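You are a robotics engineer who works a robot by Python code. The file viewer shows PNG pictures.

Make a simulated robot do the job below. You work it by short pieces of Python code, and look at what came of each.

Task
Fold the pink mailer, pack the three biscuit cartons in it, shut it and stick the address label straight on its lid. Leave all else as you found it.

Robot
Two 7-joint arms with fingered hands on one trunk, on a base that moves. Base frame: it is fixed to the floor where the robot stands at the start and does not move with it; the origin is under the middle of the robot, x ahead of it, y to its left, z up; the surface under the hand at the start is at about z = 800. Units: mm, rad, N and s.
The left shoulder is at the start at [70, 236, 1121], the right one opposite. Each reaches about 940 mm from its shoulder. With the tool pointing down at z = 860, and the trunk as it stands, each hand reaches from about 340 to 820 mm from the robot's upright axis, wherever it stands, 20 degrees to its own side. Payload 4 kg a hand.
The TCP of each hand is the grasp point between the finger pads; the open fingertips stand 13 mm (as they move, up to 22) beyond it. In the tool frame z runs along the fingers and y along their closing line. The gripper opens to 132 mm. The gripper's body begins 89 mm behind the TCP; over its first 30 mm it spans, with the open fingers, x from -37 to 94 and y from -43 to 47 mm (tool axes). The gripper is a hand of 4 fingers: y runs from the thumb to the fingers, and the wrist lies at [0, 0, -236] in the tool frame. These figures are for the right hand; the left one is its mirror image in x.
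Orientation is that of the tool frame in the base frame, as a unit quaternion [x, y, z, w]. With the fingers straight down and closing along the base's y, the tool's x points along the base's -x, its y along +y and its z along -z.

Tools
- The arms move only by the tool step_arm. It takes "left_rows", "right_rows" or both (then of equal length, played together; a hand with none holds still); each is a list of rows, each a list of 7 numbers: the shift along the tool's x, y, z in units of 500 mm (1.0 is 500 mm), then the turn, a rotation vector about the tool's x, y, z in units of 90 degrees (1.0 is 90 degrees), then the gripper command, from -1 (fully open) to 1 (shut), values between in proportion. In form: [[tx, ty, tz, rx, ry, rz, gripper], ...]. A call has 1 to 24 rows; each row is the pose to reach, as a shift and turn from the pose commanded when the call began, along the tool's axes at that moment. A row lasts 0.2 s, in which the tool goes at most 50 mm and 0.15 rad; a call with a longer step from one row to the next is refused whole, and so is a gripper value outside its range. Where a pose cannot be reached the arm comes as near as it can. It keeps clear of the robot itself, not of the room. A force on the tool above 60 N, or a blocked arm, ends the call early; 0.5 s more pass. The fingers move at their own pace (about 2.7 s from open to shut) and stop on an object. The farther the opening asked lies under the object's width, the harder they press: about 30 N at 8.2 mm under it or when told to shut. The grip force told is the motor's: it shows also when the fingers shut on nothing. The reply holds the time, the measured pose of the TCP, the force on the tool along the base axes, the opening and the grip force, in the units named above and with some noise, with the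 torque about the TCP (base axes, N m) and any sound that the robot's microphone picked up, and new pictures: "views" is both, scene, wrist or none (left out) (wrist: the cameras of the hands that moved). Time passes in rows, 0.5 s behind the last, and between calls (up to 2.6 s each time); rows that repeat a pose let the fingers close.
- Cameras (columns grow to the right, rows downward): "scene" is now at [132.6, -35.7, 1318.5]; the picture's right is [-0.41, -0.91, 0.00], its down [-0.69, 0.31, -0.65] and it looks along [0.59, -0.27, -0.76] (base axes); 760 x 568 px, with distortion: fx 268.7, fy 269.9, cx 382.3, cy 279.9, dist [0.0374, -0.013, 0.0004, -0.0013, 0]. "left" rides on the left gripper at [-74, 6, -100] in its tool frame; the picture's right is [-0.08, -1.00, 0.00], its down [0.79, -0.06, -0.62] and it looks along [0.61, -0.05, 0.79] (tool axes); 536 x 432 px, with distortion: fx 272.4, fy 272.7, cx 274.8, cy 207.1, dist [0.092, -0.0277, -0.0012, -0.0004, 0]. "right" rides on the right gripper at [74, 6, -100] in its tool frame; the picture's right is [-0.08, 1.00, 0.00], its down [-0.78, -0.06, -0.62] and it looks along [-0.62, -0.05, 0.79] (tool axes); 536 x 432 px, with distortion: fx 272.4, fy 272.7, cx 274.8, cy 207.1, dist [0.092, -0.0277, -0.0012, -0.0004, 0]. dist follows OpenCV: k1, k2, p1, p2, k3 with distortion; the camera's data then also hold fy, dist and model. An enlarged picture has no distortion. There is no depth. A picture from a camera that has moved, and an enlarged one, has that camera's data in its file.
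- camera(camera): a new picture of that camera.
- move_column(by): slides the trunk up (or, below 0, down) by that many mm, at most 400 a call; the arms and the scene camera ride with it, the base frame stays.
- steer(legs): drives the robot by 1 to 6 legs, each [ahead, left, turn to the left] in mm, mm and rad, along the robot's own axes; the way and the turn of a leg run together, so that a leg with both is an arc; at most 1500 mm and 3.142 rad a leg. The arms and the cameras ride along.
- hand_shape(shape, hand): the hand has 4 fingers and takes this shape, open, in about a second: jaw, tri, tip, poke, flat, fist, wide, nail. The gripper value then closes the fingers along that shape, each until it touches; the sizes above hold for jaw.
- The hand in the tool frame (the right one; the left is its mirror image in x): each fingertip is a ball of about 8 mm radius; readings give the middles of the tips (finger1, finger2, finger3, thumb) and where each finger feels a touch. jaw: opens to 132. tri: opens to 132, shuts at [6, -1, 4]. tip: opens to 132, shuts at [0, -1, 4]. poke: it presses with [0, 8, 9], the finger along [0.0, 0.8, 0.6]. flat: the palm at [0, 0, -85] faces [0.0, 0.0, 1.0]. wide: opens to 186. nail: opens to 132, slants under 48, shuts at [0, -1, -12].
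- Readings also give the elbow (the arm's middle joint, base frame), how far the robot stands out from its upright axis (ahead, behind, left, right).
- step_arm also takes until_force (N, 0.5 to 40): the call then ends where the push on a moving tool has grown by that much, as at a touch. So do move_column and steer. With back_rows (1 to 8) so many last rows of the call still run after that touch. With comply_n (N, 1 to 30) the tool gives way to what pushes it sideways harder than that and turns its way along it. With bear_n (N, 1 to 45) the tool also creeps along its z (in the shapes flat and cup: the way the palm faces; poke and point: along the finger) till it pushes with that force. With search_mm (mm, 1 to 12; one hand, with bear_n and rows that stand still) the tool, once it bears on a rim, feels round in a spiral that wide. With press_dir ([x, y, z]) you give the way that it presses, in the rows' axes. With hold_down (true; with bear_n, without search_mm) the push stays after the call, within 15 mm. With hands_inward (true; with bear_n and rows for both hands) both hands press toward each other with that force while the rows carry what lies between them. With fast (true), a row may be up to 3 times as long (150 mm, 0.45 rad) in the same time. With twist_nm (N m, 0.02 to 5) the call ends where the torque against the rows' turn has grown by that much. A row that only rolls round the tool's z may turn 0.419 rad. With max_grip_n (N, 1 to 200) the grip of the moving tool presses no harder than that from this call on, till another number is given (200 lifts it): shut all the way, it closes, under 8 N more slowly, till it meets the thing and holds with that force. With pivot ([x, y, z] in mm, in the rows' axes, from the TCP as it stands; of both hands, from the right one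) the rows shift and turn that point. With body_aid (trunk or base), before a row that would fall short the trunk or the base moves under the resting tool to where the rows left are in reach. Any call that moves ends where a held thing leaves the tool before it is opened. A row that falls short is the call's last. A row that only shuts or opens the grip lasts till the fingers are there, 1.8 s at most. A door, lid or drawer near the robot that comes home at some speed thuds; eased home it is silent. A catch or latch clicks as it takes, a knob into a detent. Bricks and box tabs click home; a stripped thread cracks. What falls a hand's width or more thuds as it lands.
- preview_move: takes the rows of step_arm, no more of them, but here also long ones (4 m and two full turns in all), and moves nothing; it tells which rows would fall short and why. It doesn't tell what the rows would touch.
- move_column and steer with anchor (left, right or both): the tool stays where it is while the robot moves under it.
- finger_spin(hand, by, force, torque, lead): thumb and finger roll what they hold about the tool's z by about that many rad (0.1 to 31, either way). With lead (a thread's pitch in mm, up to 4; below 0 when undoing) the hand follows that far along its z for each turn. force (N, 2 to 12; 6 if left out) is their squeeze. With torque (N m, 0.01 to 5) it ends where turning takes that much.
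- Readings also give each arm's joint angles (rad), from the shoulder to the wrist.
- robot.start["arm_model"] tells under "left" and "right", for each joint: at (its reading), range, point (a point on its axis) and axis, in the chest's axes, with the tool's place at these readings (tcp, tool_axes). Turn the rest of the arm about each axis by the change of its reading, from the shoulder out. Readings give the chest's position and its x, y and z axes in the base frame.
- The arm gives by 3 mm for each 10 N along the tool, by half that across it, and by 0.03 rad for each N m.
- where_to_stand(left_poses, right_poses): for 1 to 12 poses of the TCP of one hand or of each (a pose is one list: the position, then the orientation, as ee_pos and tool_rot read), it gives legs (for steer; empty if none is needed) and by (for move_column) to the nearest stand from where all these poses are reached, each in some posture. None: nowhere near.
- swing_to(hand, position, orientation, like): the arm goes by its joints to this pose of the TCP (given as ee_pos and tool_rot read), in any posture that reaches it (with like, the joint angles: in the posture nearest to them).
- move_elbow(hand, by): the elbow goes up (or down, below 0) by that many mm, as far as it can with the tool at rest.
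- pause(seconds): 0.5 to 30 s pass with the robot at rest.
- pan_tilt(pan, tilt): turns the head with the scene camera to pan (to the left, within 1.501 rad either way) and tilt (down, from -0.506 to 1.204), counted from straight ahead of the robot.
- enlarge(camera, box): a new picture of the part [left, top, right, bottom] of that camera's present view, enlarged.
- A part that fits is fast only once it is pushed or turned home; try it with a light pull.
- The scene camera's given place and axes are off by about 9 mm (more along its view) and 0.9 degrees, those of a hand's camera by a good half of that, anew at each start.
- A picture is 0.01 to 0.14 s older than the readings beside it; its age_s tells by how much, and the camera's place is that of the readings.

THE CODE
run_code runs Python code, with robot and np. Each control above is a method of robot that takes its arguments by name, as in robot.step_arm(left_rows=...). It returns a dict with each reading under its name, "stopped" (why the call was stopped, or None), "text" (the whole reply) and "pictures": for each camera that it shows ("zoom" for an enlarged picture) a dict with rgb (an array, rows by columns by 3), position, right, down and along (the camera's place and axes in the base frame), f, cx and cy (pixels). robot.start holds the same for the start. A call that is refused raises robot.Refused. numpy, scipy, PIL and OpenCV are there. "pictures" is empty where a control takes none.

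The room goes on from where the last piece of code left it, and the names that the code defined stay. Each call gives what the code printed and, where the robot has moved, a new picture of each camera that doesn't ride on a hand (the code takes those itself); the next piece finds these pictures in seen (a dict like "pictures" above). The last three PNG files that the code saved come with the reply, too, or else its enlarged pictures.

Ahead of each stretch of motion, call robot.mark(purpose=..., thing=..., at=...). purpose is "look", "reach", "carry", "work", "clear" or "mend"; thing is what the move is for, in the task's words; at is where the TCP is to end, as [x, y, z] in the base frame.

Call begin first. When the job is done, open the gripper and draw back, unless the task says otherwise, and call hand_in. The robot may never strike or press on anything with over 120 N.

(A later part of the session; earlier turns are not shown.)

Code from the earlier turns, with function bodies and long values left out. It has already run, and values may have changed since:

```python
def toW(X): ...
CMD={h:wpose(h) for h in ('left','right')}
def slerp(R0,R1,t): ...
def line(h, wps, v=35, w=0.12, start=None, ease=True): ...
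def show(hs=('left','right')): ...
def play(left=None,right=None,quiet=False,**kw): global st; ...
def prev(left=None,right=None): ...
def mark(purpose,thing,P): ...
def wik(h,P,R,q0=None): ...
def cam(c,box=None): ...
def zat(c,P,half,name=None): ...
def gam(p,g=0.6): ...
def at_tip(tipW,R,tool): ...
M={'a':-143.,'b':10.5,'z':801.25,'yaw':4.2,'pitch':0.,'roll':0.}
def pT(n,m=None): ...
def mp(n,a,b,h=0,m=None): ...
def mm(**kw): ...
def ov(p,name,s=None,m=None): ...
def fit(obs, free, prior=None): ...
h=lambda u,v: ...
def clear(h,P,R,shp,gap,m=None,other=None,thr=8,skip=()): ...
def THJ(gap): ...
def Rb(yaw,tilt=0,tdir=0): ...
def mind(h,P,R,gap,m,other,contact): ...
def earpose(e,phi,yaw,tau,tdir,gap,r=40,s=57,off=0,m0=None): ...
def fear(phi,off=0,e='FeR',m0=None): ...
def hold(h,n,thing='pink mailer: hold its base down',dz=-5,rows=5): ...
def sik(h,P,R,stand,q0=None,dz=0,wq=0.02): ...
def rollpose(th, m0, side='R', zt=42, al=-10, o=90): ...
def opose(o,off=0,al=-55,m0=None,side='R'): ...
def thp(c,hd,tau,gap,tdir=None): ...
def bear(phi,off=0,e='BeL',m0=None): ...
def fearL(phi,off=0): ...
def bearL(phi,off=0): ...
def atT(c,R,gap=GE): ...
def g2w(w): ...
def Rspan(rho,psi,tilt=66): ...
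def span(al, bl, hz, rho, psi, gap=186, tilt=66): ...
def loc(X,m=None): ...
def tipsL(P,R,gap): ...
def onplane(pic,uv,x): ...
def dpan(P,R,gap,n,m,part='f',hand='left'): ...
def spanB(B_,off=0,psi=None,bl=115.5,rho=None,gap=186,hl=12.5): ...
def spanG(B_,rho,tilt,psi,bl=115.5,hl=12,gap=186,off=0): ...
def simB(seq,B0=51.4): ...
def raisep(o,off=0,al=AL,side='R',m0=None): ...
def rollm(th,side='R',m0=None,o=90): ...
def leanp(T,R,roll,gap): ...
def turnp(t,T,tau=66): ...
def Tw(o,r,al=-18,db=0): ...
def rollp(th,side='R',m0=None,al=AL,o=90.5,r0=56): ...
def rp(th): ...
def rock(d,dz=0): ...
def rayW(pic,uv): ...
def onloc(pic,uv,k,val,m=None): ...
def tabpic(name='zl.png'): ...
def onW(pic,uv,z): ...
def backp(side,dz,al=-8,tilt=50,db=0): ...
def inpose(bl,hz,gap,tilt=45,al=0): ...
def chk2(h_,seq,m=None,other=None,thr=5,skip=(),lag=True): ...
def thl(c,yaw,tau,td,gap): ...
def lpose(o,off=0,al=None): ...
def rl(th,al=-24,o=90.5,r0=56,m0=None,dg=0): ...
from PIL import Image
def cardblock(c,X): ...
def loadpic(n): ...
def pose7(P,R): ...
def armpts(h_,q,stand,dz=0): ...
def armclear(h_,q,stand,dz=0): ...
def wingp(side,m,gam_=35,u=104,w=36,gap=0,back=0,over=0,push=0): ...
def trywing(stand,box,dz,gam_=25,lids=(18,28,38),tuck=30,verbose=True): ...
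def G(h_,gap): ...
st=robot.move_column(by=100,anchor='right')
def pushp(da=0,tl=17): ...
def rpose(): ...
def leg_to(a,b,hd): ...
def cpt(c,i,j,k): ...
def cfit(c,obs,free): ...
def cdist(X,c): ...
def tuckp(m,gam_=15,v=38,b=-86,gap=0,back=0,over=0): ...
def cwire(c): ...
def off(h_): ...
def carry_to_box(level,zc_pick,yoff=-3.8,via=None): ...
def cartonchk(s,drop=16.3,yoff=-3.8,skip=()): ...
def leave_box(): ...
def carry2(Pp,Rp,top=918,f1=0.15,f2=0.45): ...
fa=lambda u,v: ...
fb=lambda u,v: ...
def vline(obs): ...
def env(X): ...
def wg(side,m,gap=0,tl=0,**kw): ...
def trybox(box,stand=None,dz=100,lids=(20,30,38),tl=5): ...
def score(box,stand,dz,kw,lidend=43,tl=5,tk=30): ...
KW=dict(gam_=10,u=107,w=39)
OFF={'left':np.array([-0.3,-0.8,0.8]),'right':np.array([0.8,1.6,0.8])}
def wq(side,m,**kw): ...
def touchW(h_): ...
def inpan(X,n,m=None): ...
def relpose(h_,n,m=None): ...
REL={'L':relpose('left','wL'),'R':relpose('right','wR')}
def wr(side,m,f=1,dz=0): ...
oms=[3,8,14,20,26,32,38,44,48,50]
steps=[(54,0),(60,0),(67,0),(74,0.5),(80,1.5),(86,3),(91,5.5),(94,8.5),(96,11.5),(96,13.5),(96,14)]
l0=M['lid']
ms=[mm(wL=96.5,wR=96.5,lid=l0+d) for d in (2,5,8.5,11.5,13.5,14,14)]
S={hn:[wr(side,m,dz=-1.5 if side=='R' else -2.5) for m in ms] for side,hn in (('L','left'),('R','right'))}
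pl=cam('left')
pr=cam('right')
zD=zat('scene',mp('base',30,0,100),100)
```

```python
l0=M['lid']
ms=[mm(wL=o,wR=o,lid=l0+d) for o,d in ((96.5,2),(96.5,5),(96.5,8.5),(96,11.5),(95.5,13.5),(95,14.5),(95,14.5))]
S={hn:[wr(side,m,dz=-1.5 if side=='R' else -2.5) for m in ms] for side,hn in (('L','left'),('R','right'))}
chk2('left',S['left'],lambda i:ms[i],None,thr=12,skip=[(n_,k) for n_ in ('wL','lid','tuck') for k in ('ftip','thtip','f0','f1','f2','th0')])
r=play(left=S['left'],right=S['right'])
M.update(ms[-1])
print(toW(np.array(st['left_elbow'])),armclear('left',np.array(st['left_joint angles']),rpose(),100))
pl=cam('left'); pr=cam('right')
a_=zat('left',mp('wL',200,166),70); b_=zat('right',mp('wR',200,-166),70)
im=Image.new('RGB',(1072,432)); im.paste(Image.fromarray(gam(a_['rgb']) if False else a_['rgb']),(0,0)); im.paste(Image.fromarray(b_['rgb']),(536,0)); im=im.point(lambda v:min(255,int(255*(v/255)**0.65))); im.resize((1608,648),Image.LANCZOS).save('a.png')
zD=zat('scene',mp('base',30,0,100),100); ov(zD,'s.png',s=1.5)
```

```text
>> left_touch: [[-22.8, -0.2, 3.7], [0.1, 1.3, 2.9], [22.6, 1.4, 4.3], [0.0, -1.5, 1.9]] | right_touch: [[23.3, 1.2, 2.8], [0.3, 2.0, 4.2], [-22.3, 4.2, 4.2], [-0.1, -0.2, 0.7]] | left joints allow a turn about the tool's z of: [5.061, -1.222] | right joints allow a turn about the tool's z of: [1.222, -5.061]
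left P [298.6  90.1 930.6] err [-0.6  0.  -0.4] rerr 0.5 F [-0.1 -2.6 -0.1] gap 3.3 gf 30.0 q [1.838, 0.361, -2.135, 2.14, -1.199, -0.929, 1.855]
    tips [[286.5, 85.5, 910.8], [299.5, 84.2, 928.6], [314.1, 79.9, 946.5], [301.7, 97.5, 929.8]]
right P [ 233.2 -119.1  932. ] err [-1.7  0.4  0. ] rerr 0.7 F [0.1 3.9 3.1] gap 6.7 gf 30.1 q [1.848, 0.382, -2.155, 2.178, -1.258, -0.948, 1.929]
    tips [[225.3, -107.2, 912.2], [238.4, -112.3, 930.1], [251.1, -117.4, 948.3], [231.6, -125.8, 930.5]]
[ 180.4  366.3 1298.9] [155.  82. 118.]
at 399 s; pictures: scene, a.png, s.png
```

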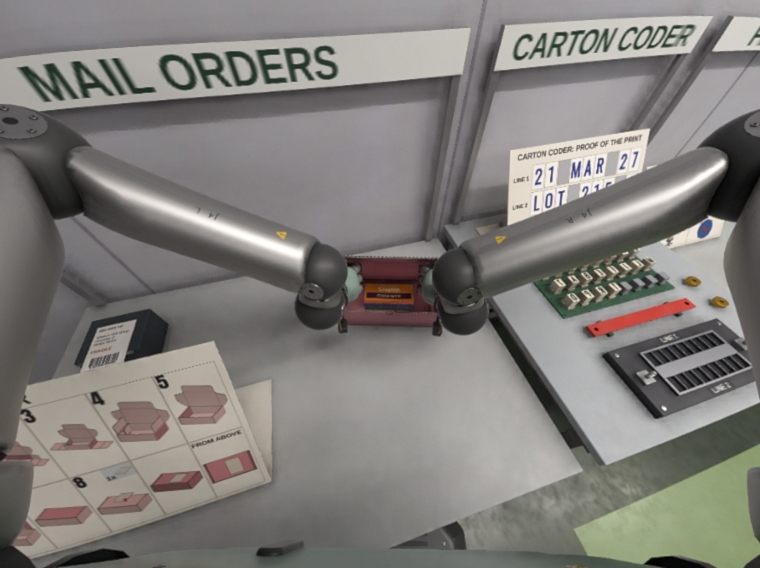

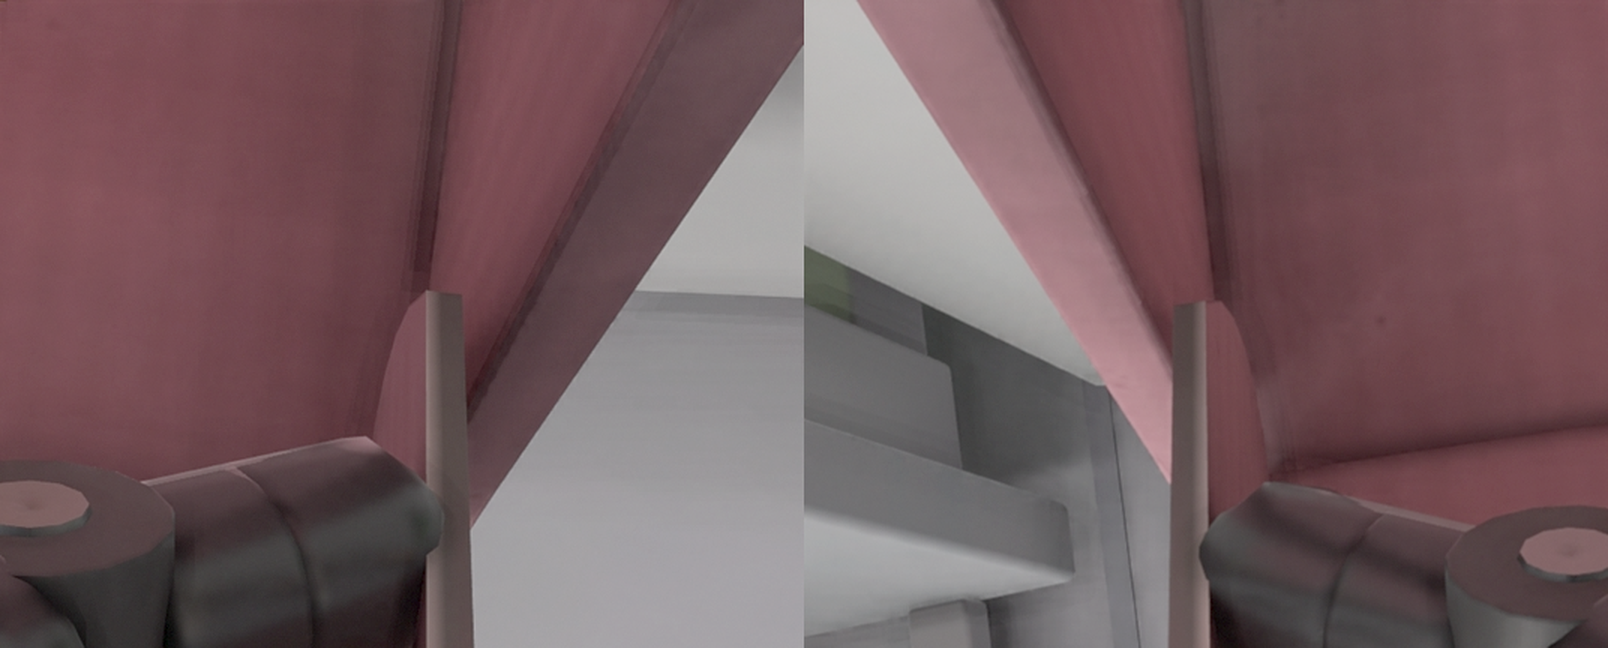

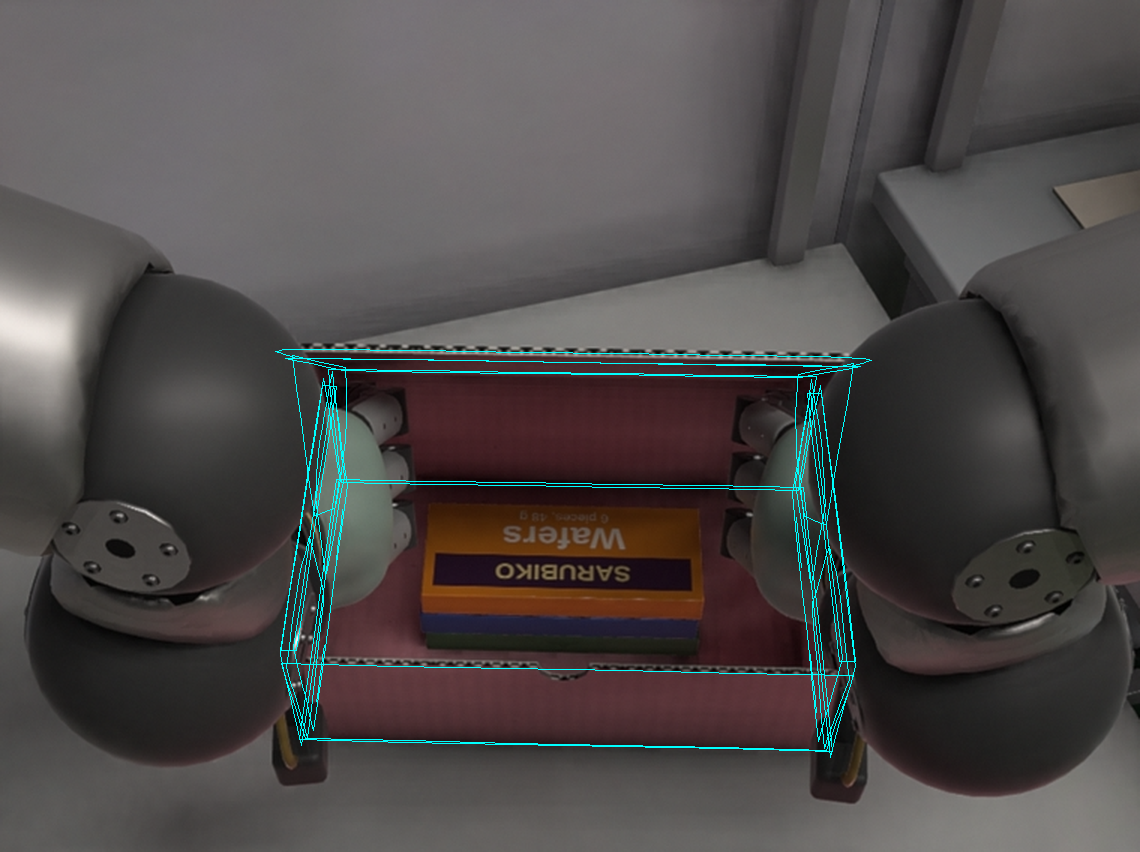

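```python
M.update(wL=91,wR=91)
def lidthumb(m,u=122,b=25,eps=0,gap=130,off=0):
    R=Rb(180,abs(eps),180 if eps>0 else 0); T=mp('lid',154+u,b,-9.5-off,m)
    return at_tip(T,R,THJ(gap)),R,G('left',gap)
def phi(m): return 180-m['B']-m['lid']
def mphi(p,**k): return mm(lid=180-M['B']-p,**k)
print(phi(M))
for gt,v in ((10,39),(20,38),(30,37)):
    for p_,tk in ((48,0),(46,40),(44,60),(42,70),(42,80)):
        m=mphi(p_,tuck=tk); P,R,g=tuckp(m,gam_=gt,v=v,b=-84); q,e,mg,el=wik('right',P,R,np.array([1.2,.8,-1.1,1.3,-.8,.8,1.9]))
        print(gt,p_,tk,P.round(),'mg %.2f'%mg,q.round(1),clear('right',P,R,'jaw',3,m,thr=8,skip=[('tuck',k) for k in ('ftip','thtip','f0','th0')]))
for eps in (0,8):
  for p_,tk in ((48,0),(46,30),(44,50),(42,65)):
    m=mphi(p_,tuck=tk); P,R,g=lidthumb(m,eps=eps); q,e,mg,el=wik('left',P,R,np.array([2,.3,-2.1,1.4,-1.1,.3,-.5])); Q=tuckp(m,gam_=20,v=38,b=-84)
    print('L',eps,p_,tk,P.round(),'mg %.2f'%mg,clear('left',P,R,'jaw',130,m,('right',Q[0],Q[1],'jaw',3),thr=15))
```

```text
47.70317873753046
10 48 0 [ 216.  -91. 1022.] mg 0.76 [ 0.7  1.  -0.8  1.8 -0.6  0.7  1.7] {}
10 46 40 [200. -86. 993.] mg 0.72 [ 0.6  1.  -0.8  1.8 -0.4  0.7  1. ] {}
10 44 60 [198. -85. 974.] mg 0.78 [ 0.5  1.  -0.8  1.7 -0.4  0.8  0.6] {'wR:th1': 4.7}
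10 42 70 [197. -85. 962.] mg 0.84 [ 0.5  0.9 -0.8  1.7 -0.4  0.8  0.3] {'wR:th0': 7.5, 'wR:th1': -5.2}
10 42 80 [201. -86. 957.] mg 0.89 [ 0.5  0.9 -0.9  1.6 -0.4  0.9  0.1] {'wR:th0': 2.8, 'wR:th1': -9.5}
20 48 0 [ 217.  -90. 1022.] mg 0.62 [ 0.7  1.  -0.8  1.9 -0.7  0.4  1.8] {}
20 46 40 [200. -86. 993.] mg 0.57 [ 0.4  1.1 -0.8  1.9 -0.2  0.5  1.1] {}
20 44 60 [198. -85. 974.] mg 0.67 [ 0.4  1.  -0.9  1.8 -0.1  0.6  0.7] {'wR:th1': 7.3}
20 42 70 [197. -85. 962.] mg 0.75 [ 0.4  1.  -1.   1.8 -0.   0.7  0.4] {'wR:th1': -2.9}
20 42 80 [201. -86. 957.] mg 0.83 [ 0.4  0.9 -0.9  1.7 -0.   0.8  0.3] {'wR:th0': 3.6, 'wR:th1': -10.8}
30 48 0 [ 217.  -90. 1022.] mg 0.49 [ 0.7  1.1 -0.7  2.  -0.7  0.2  1.9] {}
30 46 40 [201. -86. 993.] mg 0.44 [ 0.4  1.1 -0.8  2.1 -0.1  0.2  1.1] {}
30 44 60 [198. -85. 974.] mg 0.58 [ 0.4  1.1 -1.   1.9  0.2  0.4  0.7] {}
30 42 70 [198. -85. 963.] mg 0.69 [ 0.4  1.  -1.   1.8  0.3  0.6  0.5] {'wR:th1': -1.5}
30 42 80 [201. -86. 957.] mg 0.79 [ 0.4  0.9 -1.   1.7  0.3  0.7  0.3] {'wR:th0': 4.9, 'wR:th1': -9.6, 'table2:wrist': -2.7}
L 0 48 0 [231.  23. 977.] mg 0.37 {'lid:th0': 6.9, 'lid:th1': 14.4, 'lid:thtip': 0.3}
L 0 46 30 [227.  24. 975.] mg 0.37 {'lid:th0': 7.1, 'lid:thtip': 0.2}
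L 0 44 50 [224.  25. 972.] mg 0.37 {'lid:th0': 7.3, 'lid:thtip': 0.3}
L 0 42 65 [221.  26. 969.] mg 0.37 {'lid:th0': 7.6, 'lid:thtip': 0.3}
L 8 48 0 [232.  23. 988.] mg 0.36 {'lid:th0': 7.8, 'lid:thtip': 0.3}
L 8 46 30 [229.  24. 985.] mg 0.36 {'lid:th0': 8.0, 'lid:thtip': 0.2}
L 8 44 50 [226.  25. 982.] mg 0.36 {'lid:th0': 8.2, 'lid:thtip': 0.3}
L 8 42 65 [223.  26. 979.] mg 0.37 {'lid:th0': 8.4, 'lid:thtip': 0.3}
at 399 s; pictures: none, as the robot has not moved
```

```python
TK=dict(gam_=15,v=38,b=-84)
P0,R0=CMD['right']; zt=R0[:,2]; Bx=pT('base')[0]
Tpre=tuckp(M,back=46,gap=30,**TK)
s0=[(P0-0.5*zt+Bx@[0,-1,0],R0,G('right',14)),(P0-4*zt+Bx@[0,-2,0],R0,G('right',20))]
w1=(P0-50*zt+Bx@[0,-3,0],R0,G('right',22))
w2=(P0-72*zt+Bx@[0,-55,0],slerp(R0,Tpre[1],0.22),G('right',26))
w3=(Tpre[0]+Bx@[-12,-28,-14],slerp(R0,Tpre[1],0.7),G('right',30))
sr=s0+line('right',[w1,w2,w3,Tpre],v=22,w=0.125,start=s0[-1])
othL=('left',*CMD['left'],'jaw',3)
chk2('right',sr[2:],M,othL,thr=6)
q=np.array(st['right_joint angles']); o=[]
for P,R,g in sr[::3]+sr[-1:]:
    q,e,mg,el=wik('right',P,R,q); o.append((round(float(mg),2),el.round().tolist()))
print(len(sr),o,q.round(2))
prev(right=sr[:24])
```

```text
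right 0 10 {'wR:ftip': 1.3}
24 [(0.24, [0.0, -276.0, 1305.0]), (0.23, [5.0, -233.0, 1358.0]), (0.14, [-60.0, -339.0, 1325.0]), (0.14, [-182.0, -425.0, 1237.0]), (0.26, [-228.0, -436.0, 1211.0]), (0.41, [-250.0, -438.0, 1194.0]), (0.54, [-253.0, -435.0, 1170.0]), (0.63, [-248.0, -427.0, 1134.0]), (0.69, [-245.0, -416.0, 1103.0])] [ 0.7  1.1 -0.7  1.8 -0.7  0.6  1.8]
every row is in reach
right fingertips at the last pose, as now bent (base frame): [[521.0, -584.0, 1050.0], [531.0, -598.0, 1034.0], [540.0, -612.0, 1018.0], [520.0, -593.0, 1025.0]]
at 399 s; pictures: scene
```

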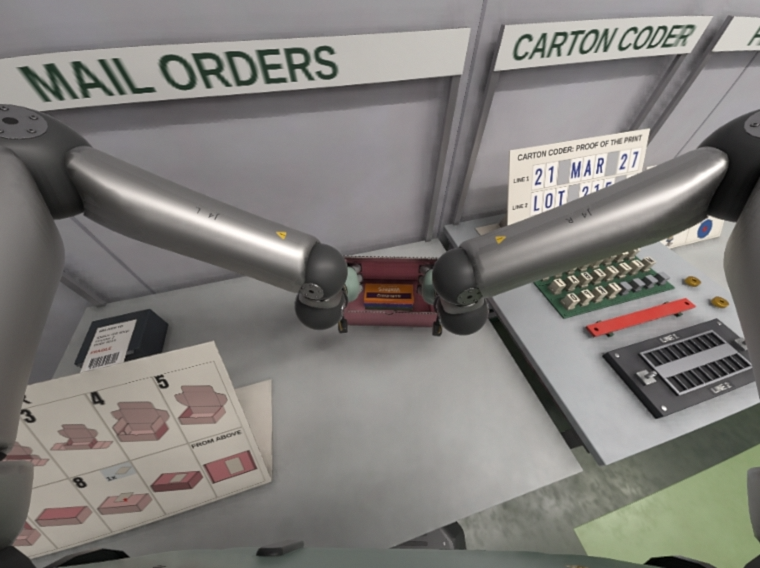

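```python
mark('clear','pink mailer: right lid wing',w1[0])
r=play(right=sr[:7],quiet=True)
if not r['stopped']:
    mark('reach','pink mailer: tuck flap',tuckp(M,**TK)[0])
    r=play(right=sr[7:])
show(['left'])
pr=cam('right'); ov(pr,'r.png'); zD=zat('scene',mp('base',0,-30,120),100); ov(zD,'s.png',s=1.5)
```

```text
>> left_touch: [[-23.3, 0.2, 3.8], [-0.4, 1.5, 2.7], [22.5, 0.5, 4.4], [-0.4, -2.0, 2.1]] | right joints allow a turn about the tool's z of: [1.047, -4.887]
  >> left_touch: [[-22.5, -0.2, 3.9], [-0.3, 1.0, 2.7], [23.2, 1.1, 3.9], [-0.3, -2.7, 2.0]] | right joints allow a turn about the tool's z of: [0.873, -5.236]
right P [ 194.7 -132.3 1030.7] err [-1.4 -1.5  0.3] rerr 0.7 F [ 0.6 -0.2  0.2] gap 29.8 gf 0.1 q [1.585, 1.222, -1.988, 1.869, 0.035, 0.707, 2.068]
    tips [[199.4, -122.5, 1060.8], [213.2, -133.2, 1044.8], [225.0, -142.6, 1028.8], [179.2, -123.7, 1013.9]]
left P [297.3  90.5 929.8] err [-2.   0.4 -1.2] rerr 0.2 F [-0.2 -0.1  2.5] gap 3.5 gf 29.4 q [1.838, 0.356, -2.133, 2.136, -1.213, -0.925, 1.871]
    tips [[284.3, 85.5, 909.8], [298.2, 84.6, 927.8], [313.3, 80.7, 946.4], [301.7, 98.6, 927.6]]
at 405 s; pictures: scene, r.png, s.png
```

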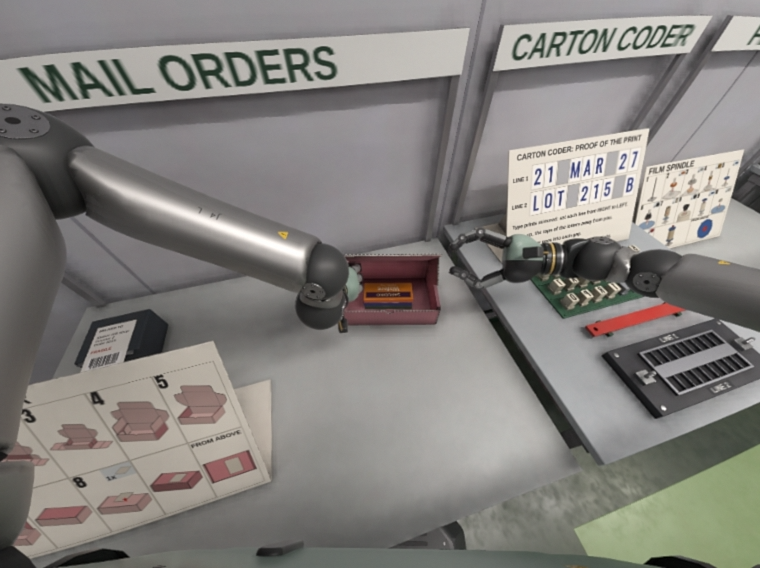

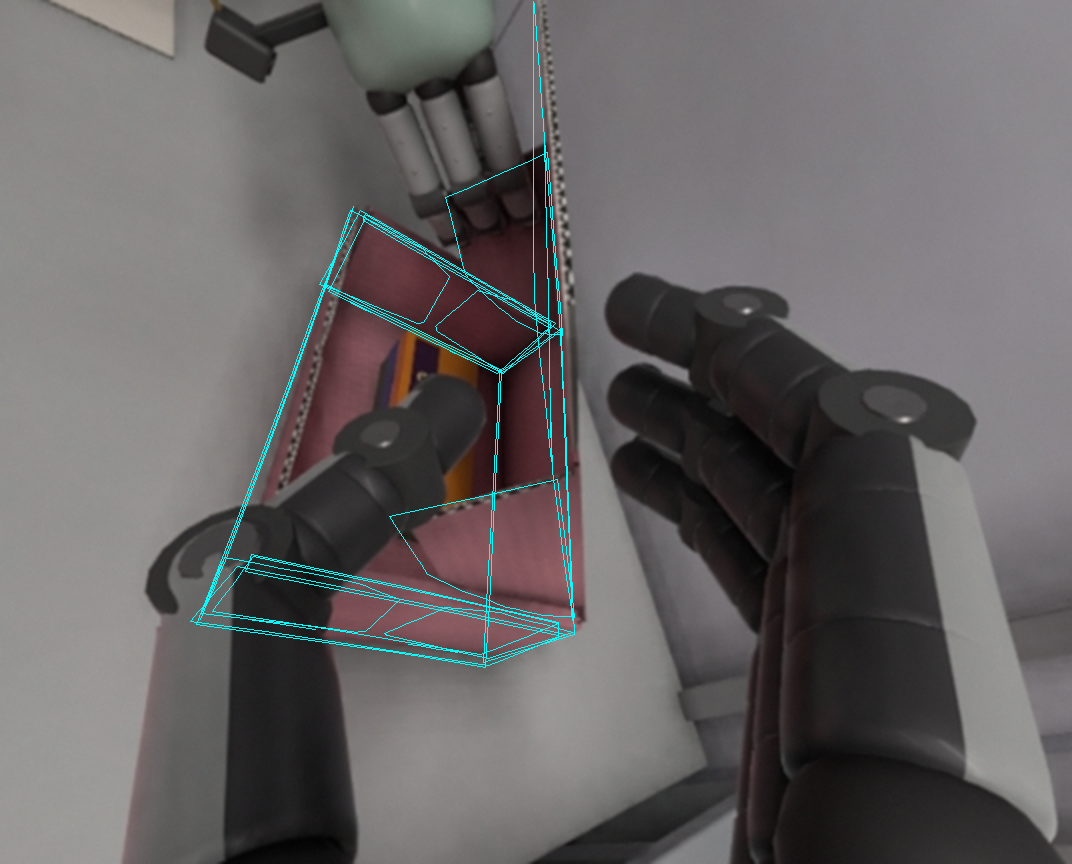

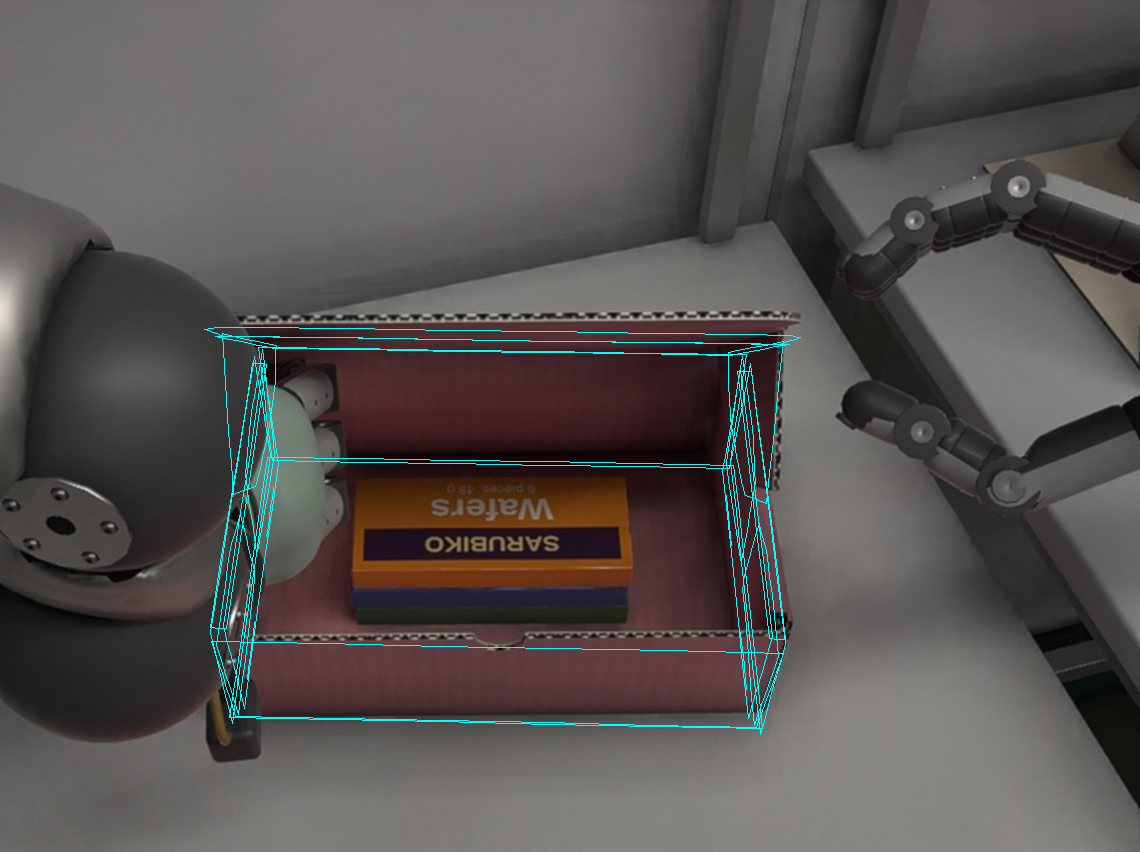

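```python
Image.fromarray(zD['rgb']).point(lambda v:min(255,int(255*(v/255)**0.7))).resize((1520,1136),Image.LANCZOS).save('a.png')
Image.fromarray(pr['rgb']).point(lambda v:min(255,int(255*(v/255)**0.7))).resize((1608,1296),Image.LANCZOS).crop((300,0,1200,1100)).save('b.png')
```

```text
at 405 s; pictures: a.png, b.png
```

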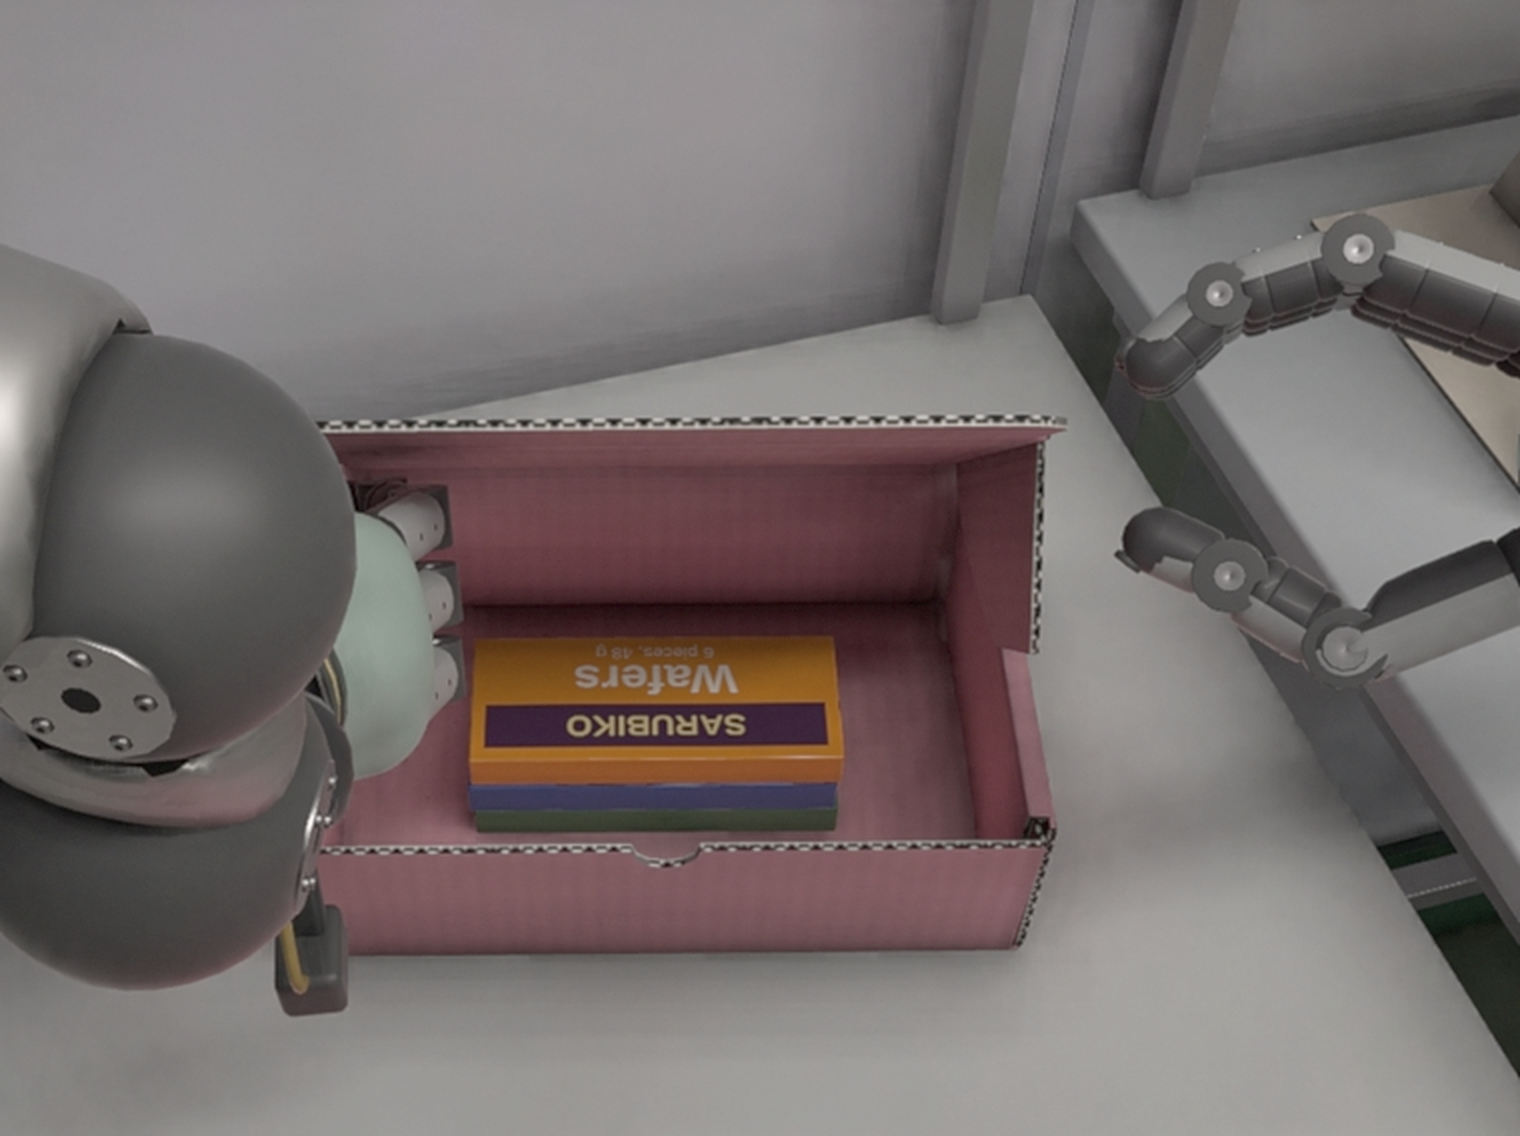

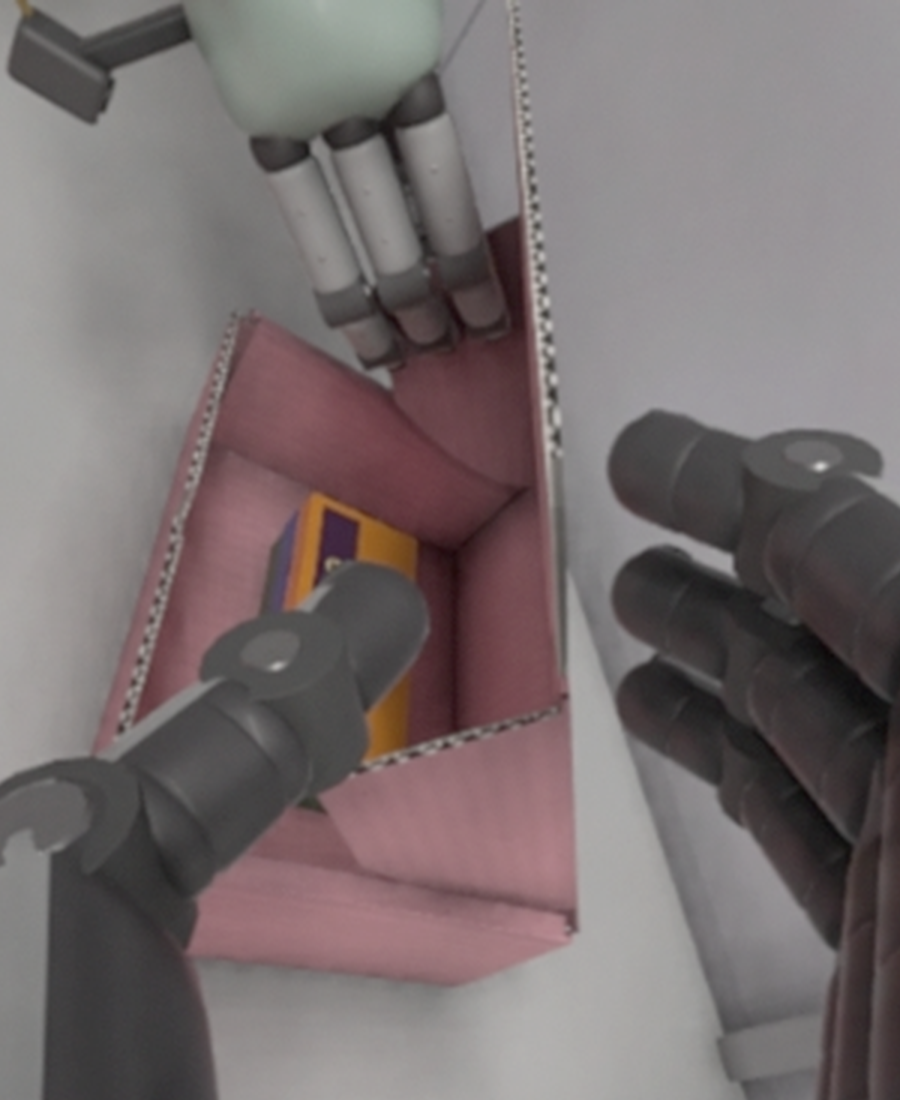

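```python
c3=lambda u,v:((u+300+.5)/3-.5,(v+.5)/3-.5)
obs=[(zD,h(1048,843),'F',-154.5,-121.5),(zD,h(666,848),'F',-154.5,0),(zD,h(1014,946),'F',-78.5,-121.5),(zD,h(1032,652),'wR',280,-178),(zD,h(1037,447),'wR',302,-112.5),(zD,h(937,601),'base',78.5,-114),(zD,h(1025,427),'tuck',379,-88),
     (pr,c3(563,695),'lid',309.5,-112.5),(pr,c3(520,215),'wL',302,112.5),(pr,c3(242,315),'F',-154.5,121.5),(pr,c3(455,552),'base',78.5,114),(pr,c3(570,925),'B',154,-121),(pr,c3(541,385),'tuck',379,-88)]
TL=touchW('left')
fit(obs[:-1],['a','b','yaw','B','lid','F','wR','wL','tuck'],prior=lambda m:[inpan(TL[1],'wL',m)[0,2]-1.25])
print(phi(M))
ov(pr,'r.png'); ov(zD,'s.png',s=1.5)
```

```text
{'a': 286.9, 'b': -17.7, 'yaw': -14.2, 'B': 87.2, 'lid': 43.7, 'F': 85.5, 'wR': 87.6, 'wL': 98.3, 'tuck': 1.3}
res mm [-0.3 -1.7 -0.7 -1.4 -1.  -0.4  0.   0.3 -0.4 -3.4  0.7 -0.  -4.6  0.  -1.4  1.3 -0.2 -0.7 -2.7 -1.3 -1.4  4.3 -0.6  4.6]
49.08501271333311
at 405 s; pictures: r.png, s.png
```

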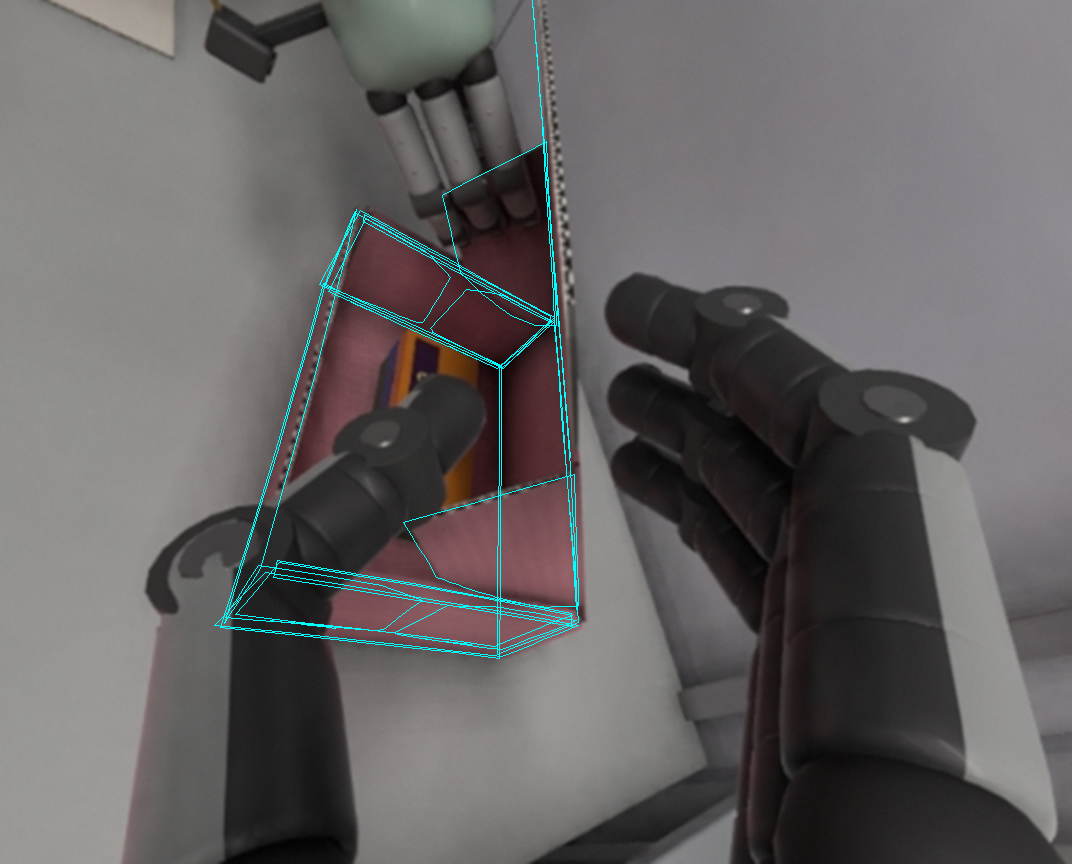

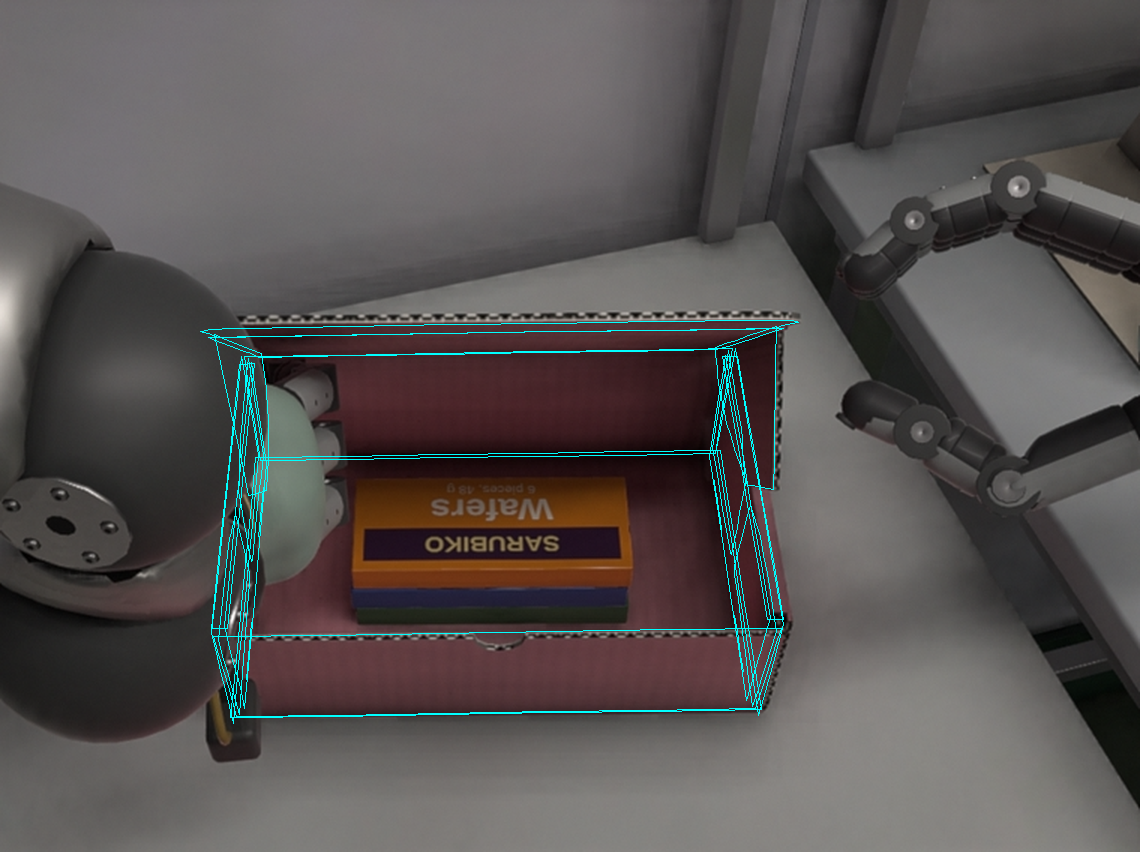

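```python
M.update(yaw=-14.6,a=286.3,b=-18.3,tuck=0.,wL=95.); M['lid']=180-M['B']-49.3
OFF['right']=np.array([1.3,1.4,0.])
A=tuckp(M,gap=20,**TK); A=(A[0]+OFF['right'],A[1],A[2])
sr=line('right',[A],v=14)+[(A[0],A[1],G('right',8))]+[(A[0],A[1],1.0)]*3
chk2('right',sr[:-3],M,othL,thr=3)
r=play(right=sr)
TR=touchW('right'); print((inpan(TR,'tuck')-[309.5,0,0]).round(1))
pr=cam('right'); ov(pr,'r.png'); zD=zat('scene',mp('base',0,-30,120),100); ov(zD,'s.png',s=1.5)
```

```text
>> left_mean force: [-0.3, 1.01, 1.83] | left_touch: [[-23.6, -0.5, 4.0], [0.2, -0.5, 3.2], [22.9, 1.1, 3.8], [0.4, -2.1, 2.4]] | right_mean force: [0.35, -0.26, 0.45] | right_touch: [[23.1, 1.4, 4.7], [-0.2, 2.2, 4.9], [-23.4, 1.9, 5.0], [-0.2, -0.9, 3.0]] | right joints allow a turn about the tool's z of: [0.873, -5.236]
right P [ 218.7  -91.  1024.1] err [-3.7 -1.3 -1.1] rerr 0.7 F [ 1.3 -0.6 -0.1] gap 0.2 gf 30.2 q [1.562, 1.089, -1.981, 1.827, 0.072, 0.651, 2.122]
    tips [[214.3, -78.2, 1044.7], [226.2, -87.8, 1027.6], [239.1, -97.6, 1011.4], [214.9, -86.3, 1018.9]]
[[ 61.  -78.5   0.9]
 [ 38.4 -84.2   0.3]
 [ 16.  -89.9   0.7]
 [ 38.9 -86.    3.4]]
at 409 s; pictures: scene, r.png, s.png
```

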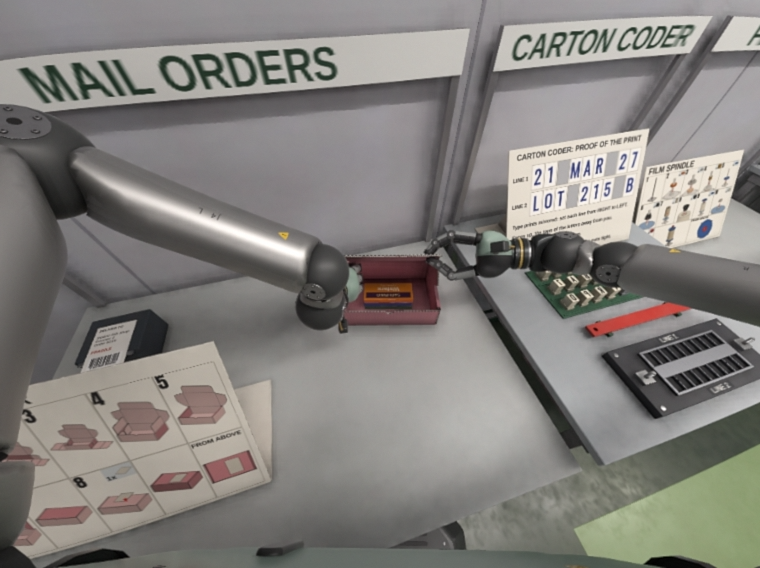

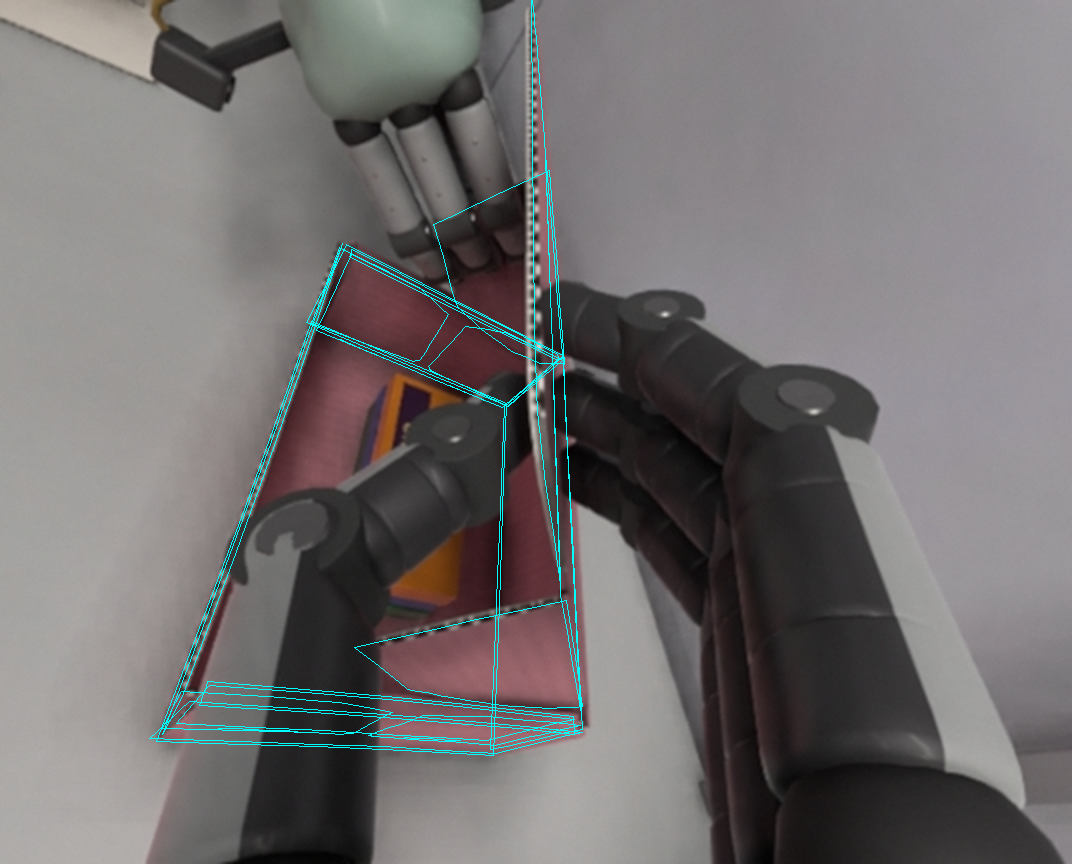

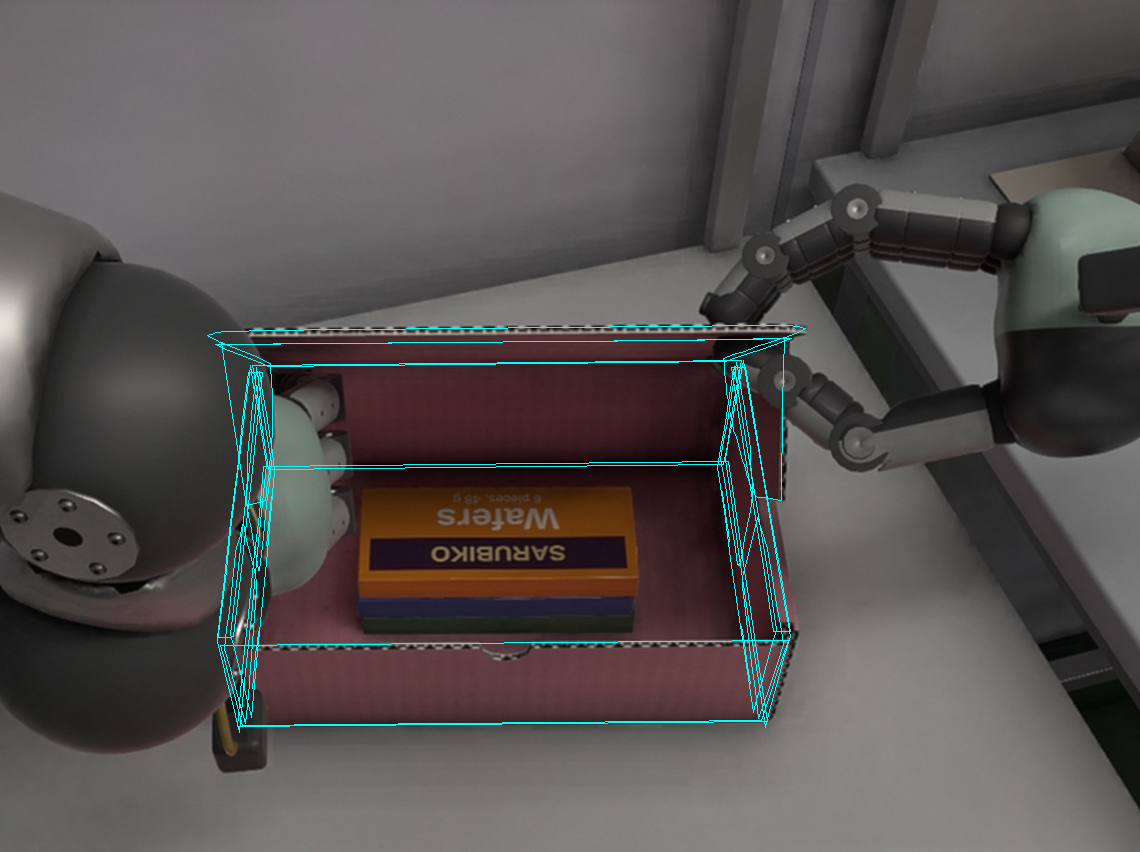

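```python
P0,R0=CMD['left']; zt=R0[:,2]; Bx=pT('base')[0]
LT=dict(u=122,b=22,eps=4,gap=126)
Lt=lidthumb(M,**LT)
s0=[(P0-0.5*zt+Bx@[0,2,0],R0,G('left',14)),(P0-4*zt+Bx@[0,4,0],R0,G('left',22))]
w1=(P0-50*zt+Bx@[0,5,0],R0,G('left',24))
w2=(P0-70*zt+Bx@[0,58,4],slerp(R0,Lt[1],0.25),G('left',50))
Lside=lidthumb(M,**dict(LT,b=168,off=14))
w3=(0.5*(w2[0]+Lside[0])+Bx@[0,12,0],slerp(R0,Lt[1],0.7),G('left',95))
Lover=lidthumb(M,**dict(LT,b=34,off=12))
sl=s0+line('left',[w1,w2,w3,Lside,Lover,lidthumb(M,**dict(LT,off=4))],v=28,w=0.125,start=s0[-1])
othR=('right',*CMD['right'],'jaw',3)
chk2('left',sl[2:],M,othR,thr=7)
q=np.array(st['left_joint angles']); o=[]
for P,R,g in sl[::3]+sl[-1:]:
    q,e,mg,el=wik('left',P,R,q); o.append((round(float(mg),2),el.round().tolist(),armclear('left',q,rpose(),100).min()))
print(len(sl),o,q.round(2))
prev(left=sl[:24])
```

```text
left 0 10 {'wL:ftip': 0.0}
  left 1 19 {'wL:ftip': 5.3}
  left 26 126 {'lid:thtip': 4.2}
29 [(0.26, [184.0, 371.0, 1289.0], np.float64(80.0)), (0.24, [163.0, 327.0, 1356.0], np.float64(99.0)), (0.16, [164.0, 452.0, 1318.0], np.float64(73.0)), (0.17, [133.0, 543.0, 1279.0], np.float64(74.0)), (0.3, [128.0, 547.0, 1291.0], np.float64(102.0)), (0.35, [136.0, 518.0, 1323.0], np.float64(136.0)), (0.33, [146.0, 456.0, 1363.0], np.float64(172.0)), (0.31, [148.0, 383.0, 1389.0], np.float64(205.0)), (0.34, [148.0, 333.0, 1390.0], np.float64(209.0)), (0.36, [141.0, 286.0, 1387.0], np.float64(209.0)), (0.37, [141.0, 275.0, 1384.0], np.float64(208.0))] [ 2.1  0.1 -2.1  1.5 -1.1  0.6 -0.2]
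every row is in reach
left fingertips at the last pose, as now bent (base frame): [[682.0, -376.0, 989.0], [668.0, -395.0, 990.0], [655.0, -414.0, 989.0], [681.0, -404.0, 990.0]]
at 409 s; pictures: scene
```

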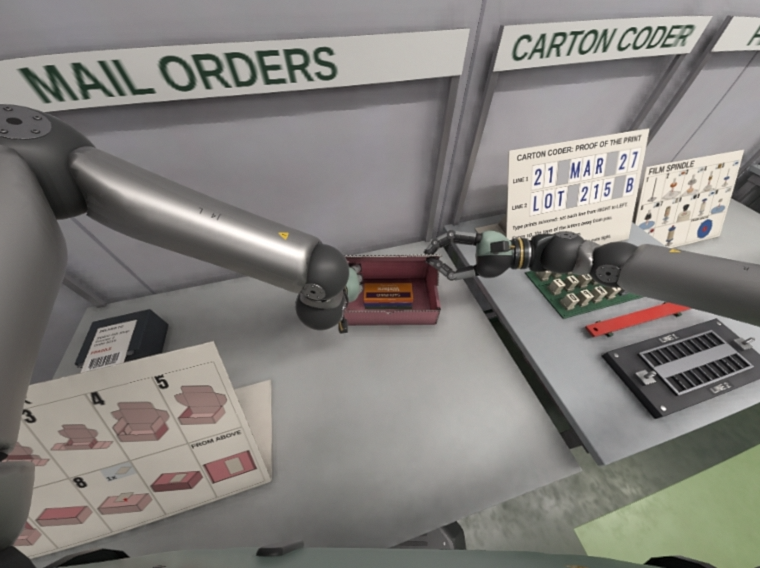

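```python
sl=s0+line('left',[w1,w2,w3,Lside],v=28,w=0.125,start=s0[-1])
mark('clear','pink mailer: left lid wing',w1[0])
r=play(left=sl[:6],quiet=True)
if not r['stopped']:
    mark('reach','pink mailer: top of the lid',Lt[0])
    r=play(left=sl[6:])
show(['right'])
pl=cam('left'); ov(pl,'l.png'); pr=cam('right'); ov(pr,'r.png'); zD=zat('scene',mp('base',0,0,110),100); ov(zD,'s.png',s=1.5)
```

```text
>> right_touch: [[23.2, 1.0, 4.6], [0.4, 2.0, 5.0], [-23.5, 2.3, 4.9], [-0.1, -0.7, 3.6]] | left joints allow a turn about the tool's z of: [4.887, -1.222]
  >> right_touch: [[23.4, 0.5, 4.0], [0.5, 2.5, 5.0], [-23.1, 2.5, 4.9], [0.2, -1.1, 2.9]] | left joints allow a turn about the tool's z of: [2.793, -3.491]
left P [277.  157.9 991.2] err [-1.5 -0.7 -1.6] rerr 0.4 F [-1.3  0.4  0.3] gap 126.3 gf 0.1 q [2.14, 0.417, -2.196, 1.67, -1.175, 0.546, -0.374]
    tips [[213.8, 198.3, 990.1], [208.3, 175.5, 991.0], [201.9, 154.1, 990.1], [347.0, 139.3, 981.6]]
right P [ 220.8  -90.  1025.4] err [-1.6 -0.4  0.2] rerr 0.7 F [-1.   0.1  2.6] gap 0.2 gf 30.2 q [1.562, 1.089, -1.981, 1.827, 0.073, 0.653, 2.121]
    tips [[214.8, -78.0, 1045.3], [228.3, -86.9, 1029.0], [241.3, -96.7, 1012.8], [217.0, -85.4, 1020.2]]
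at 415 s; pictures: scene, l.png, r.png, s.png
```

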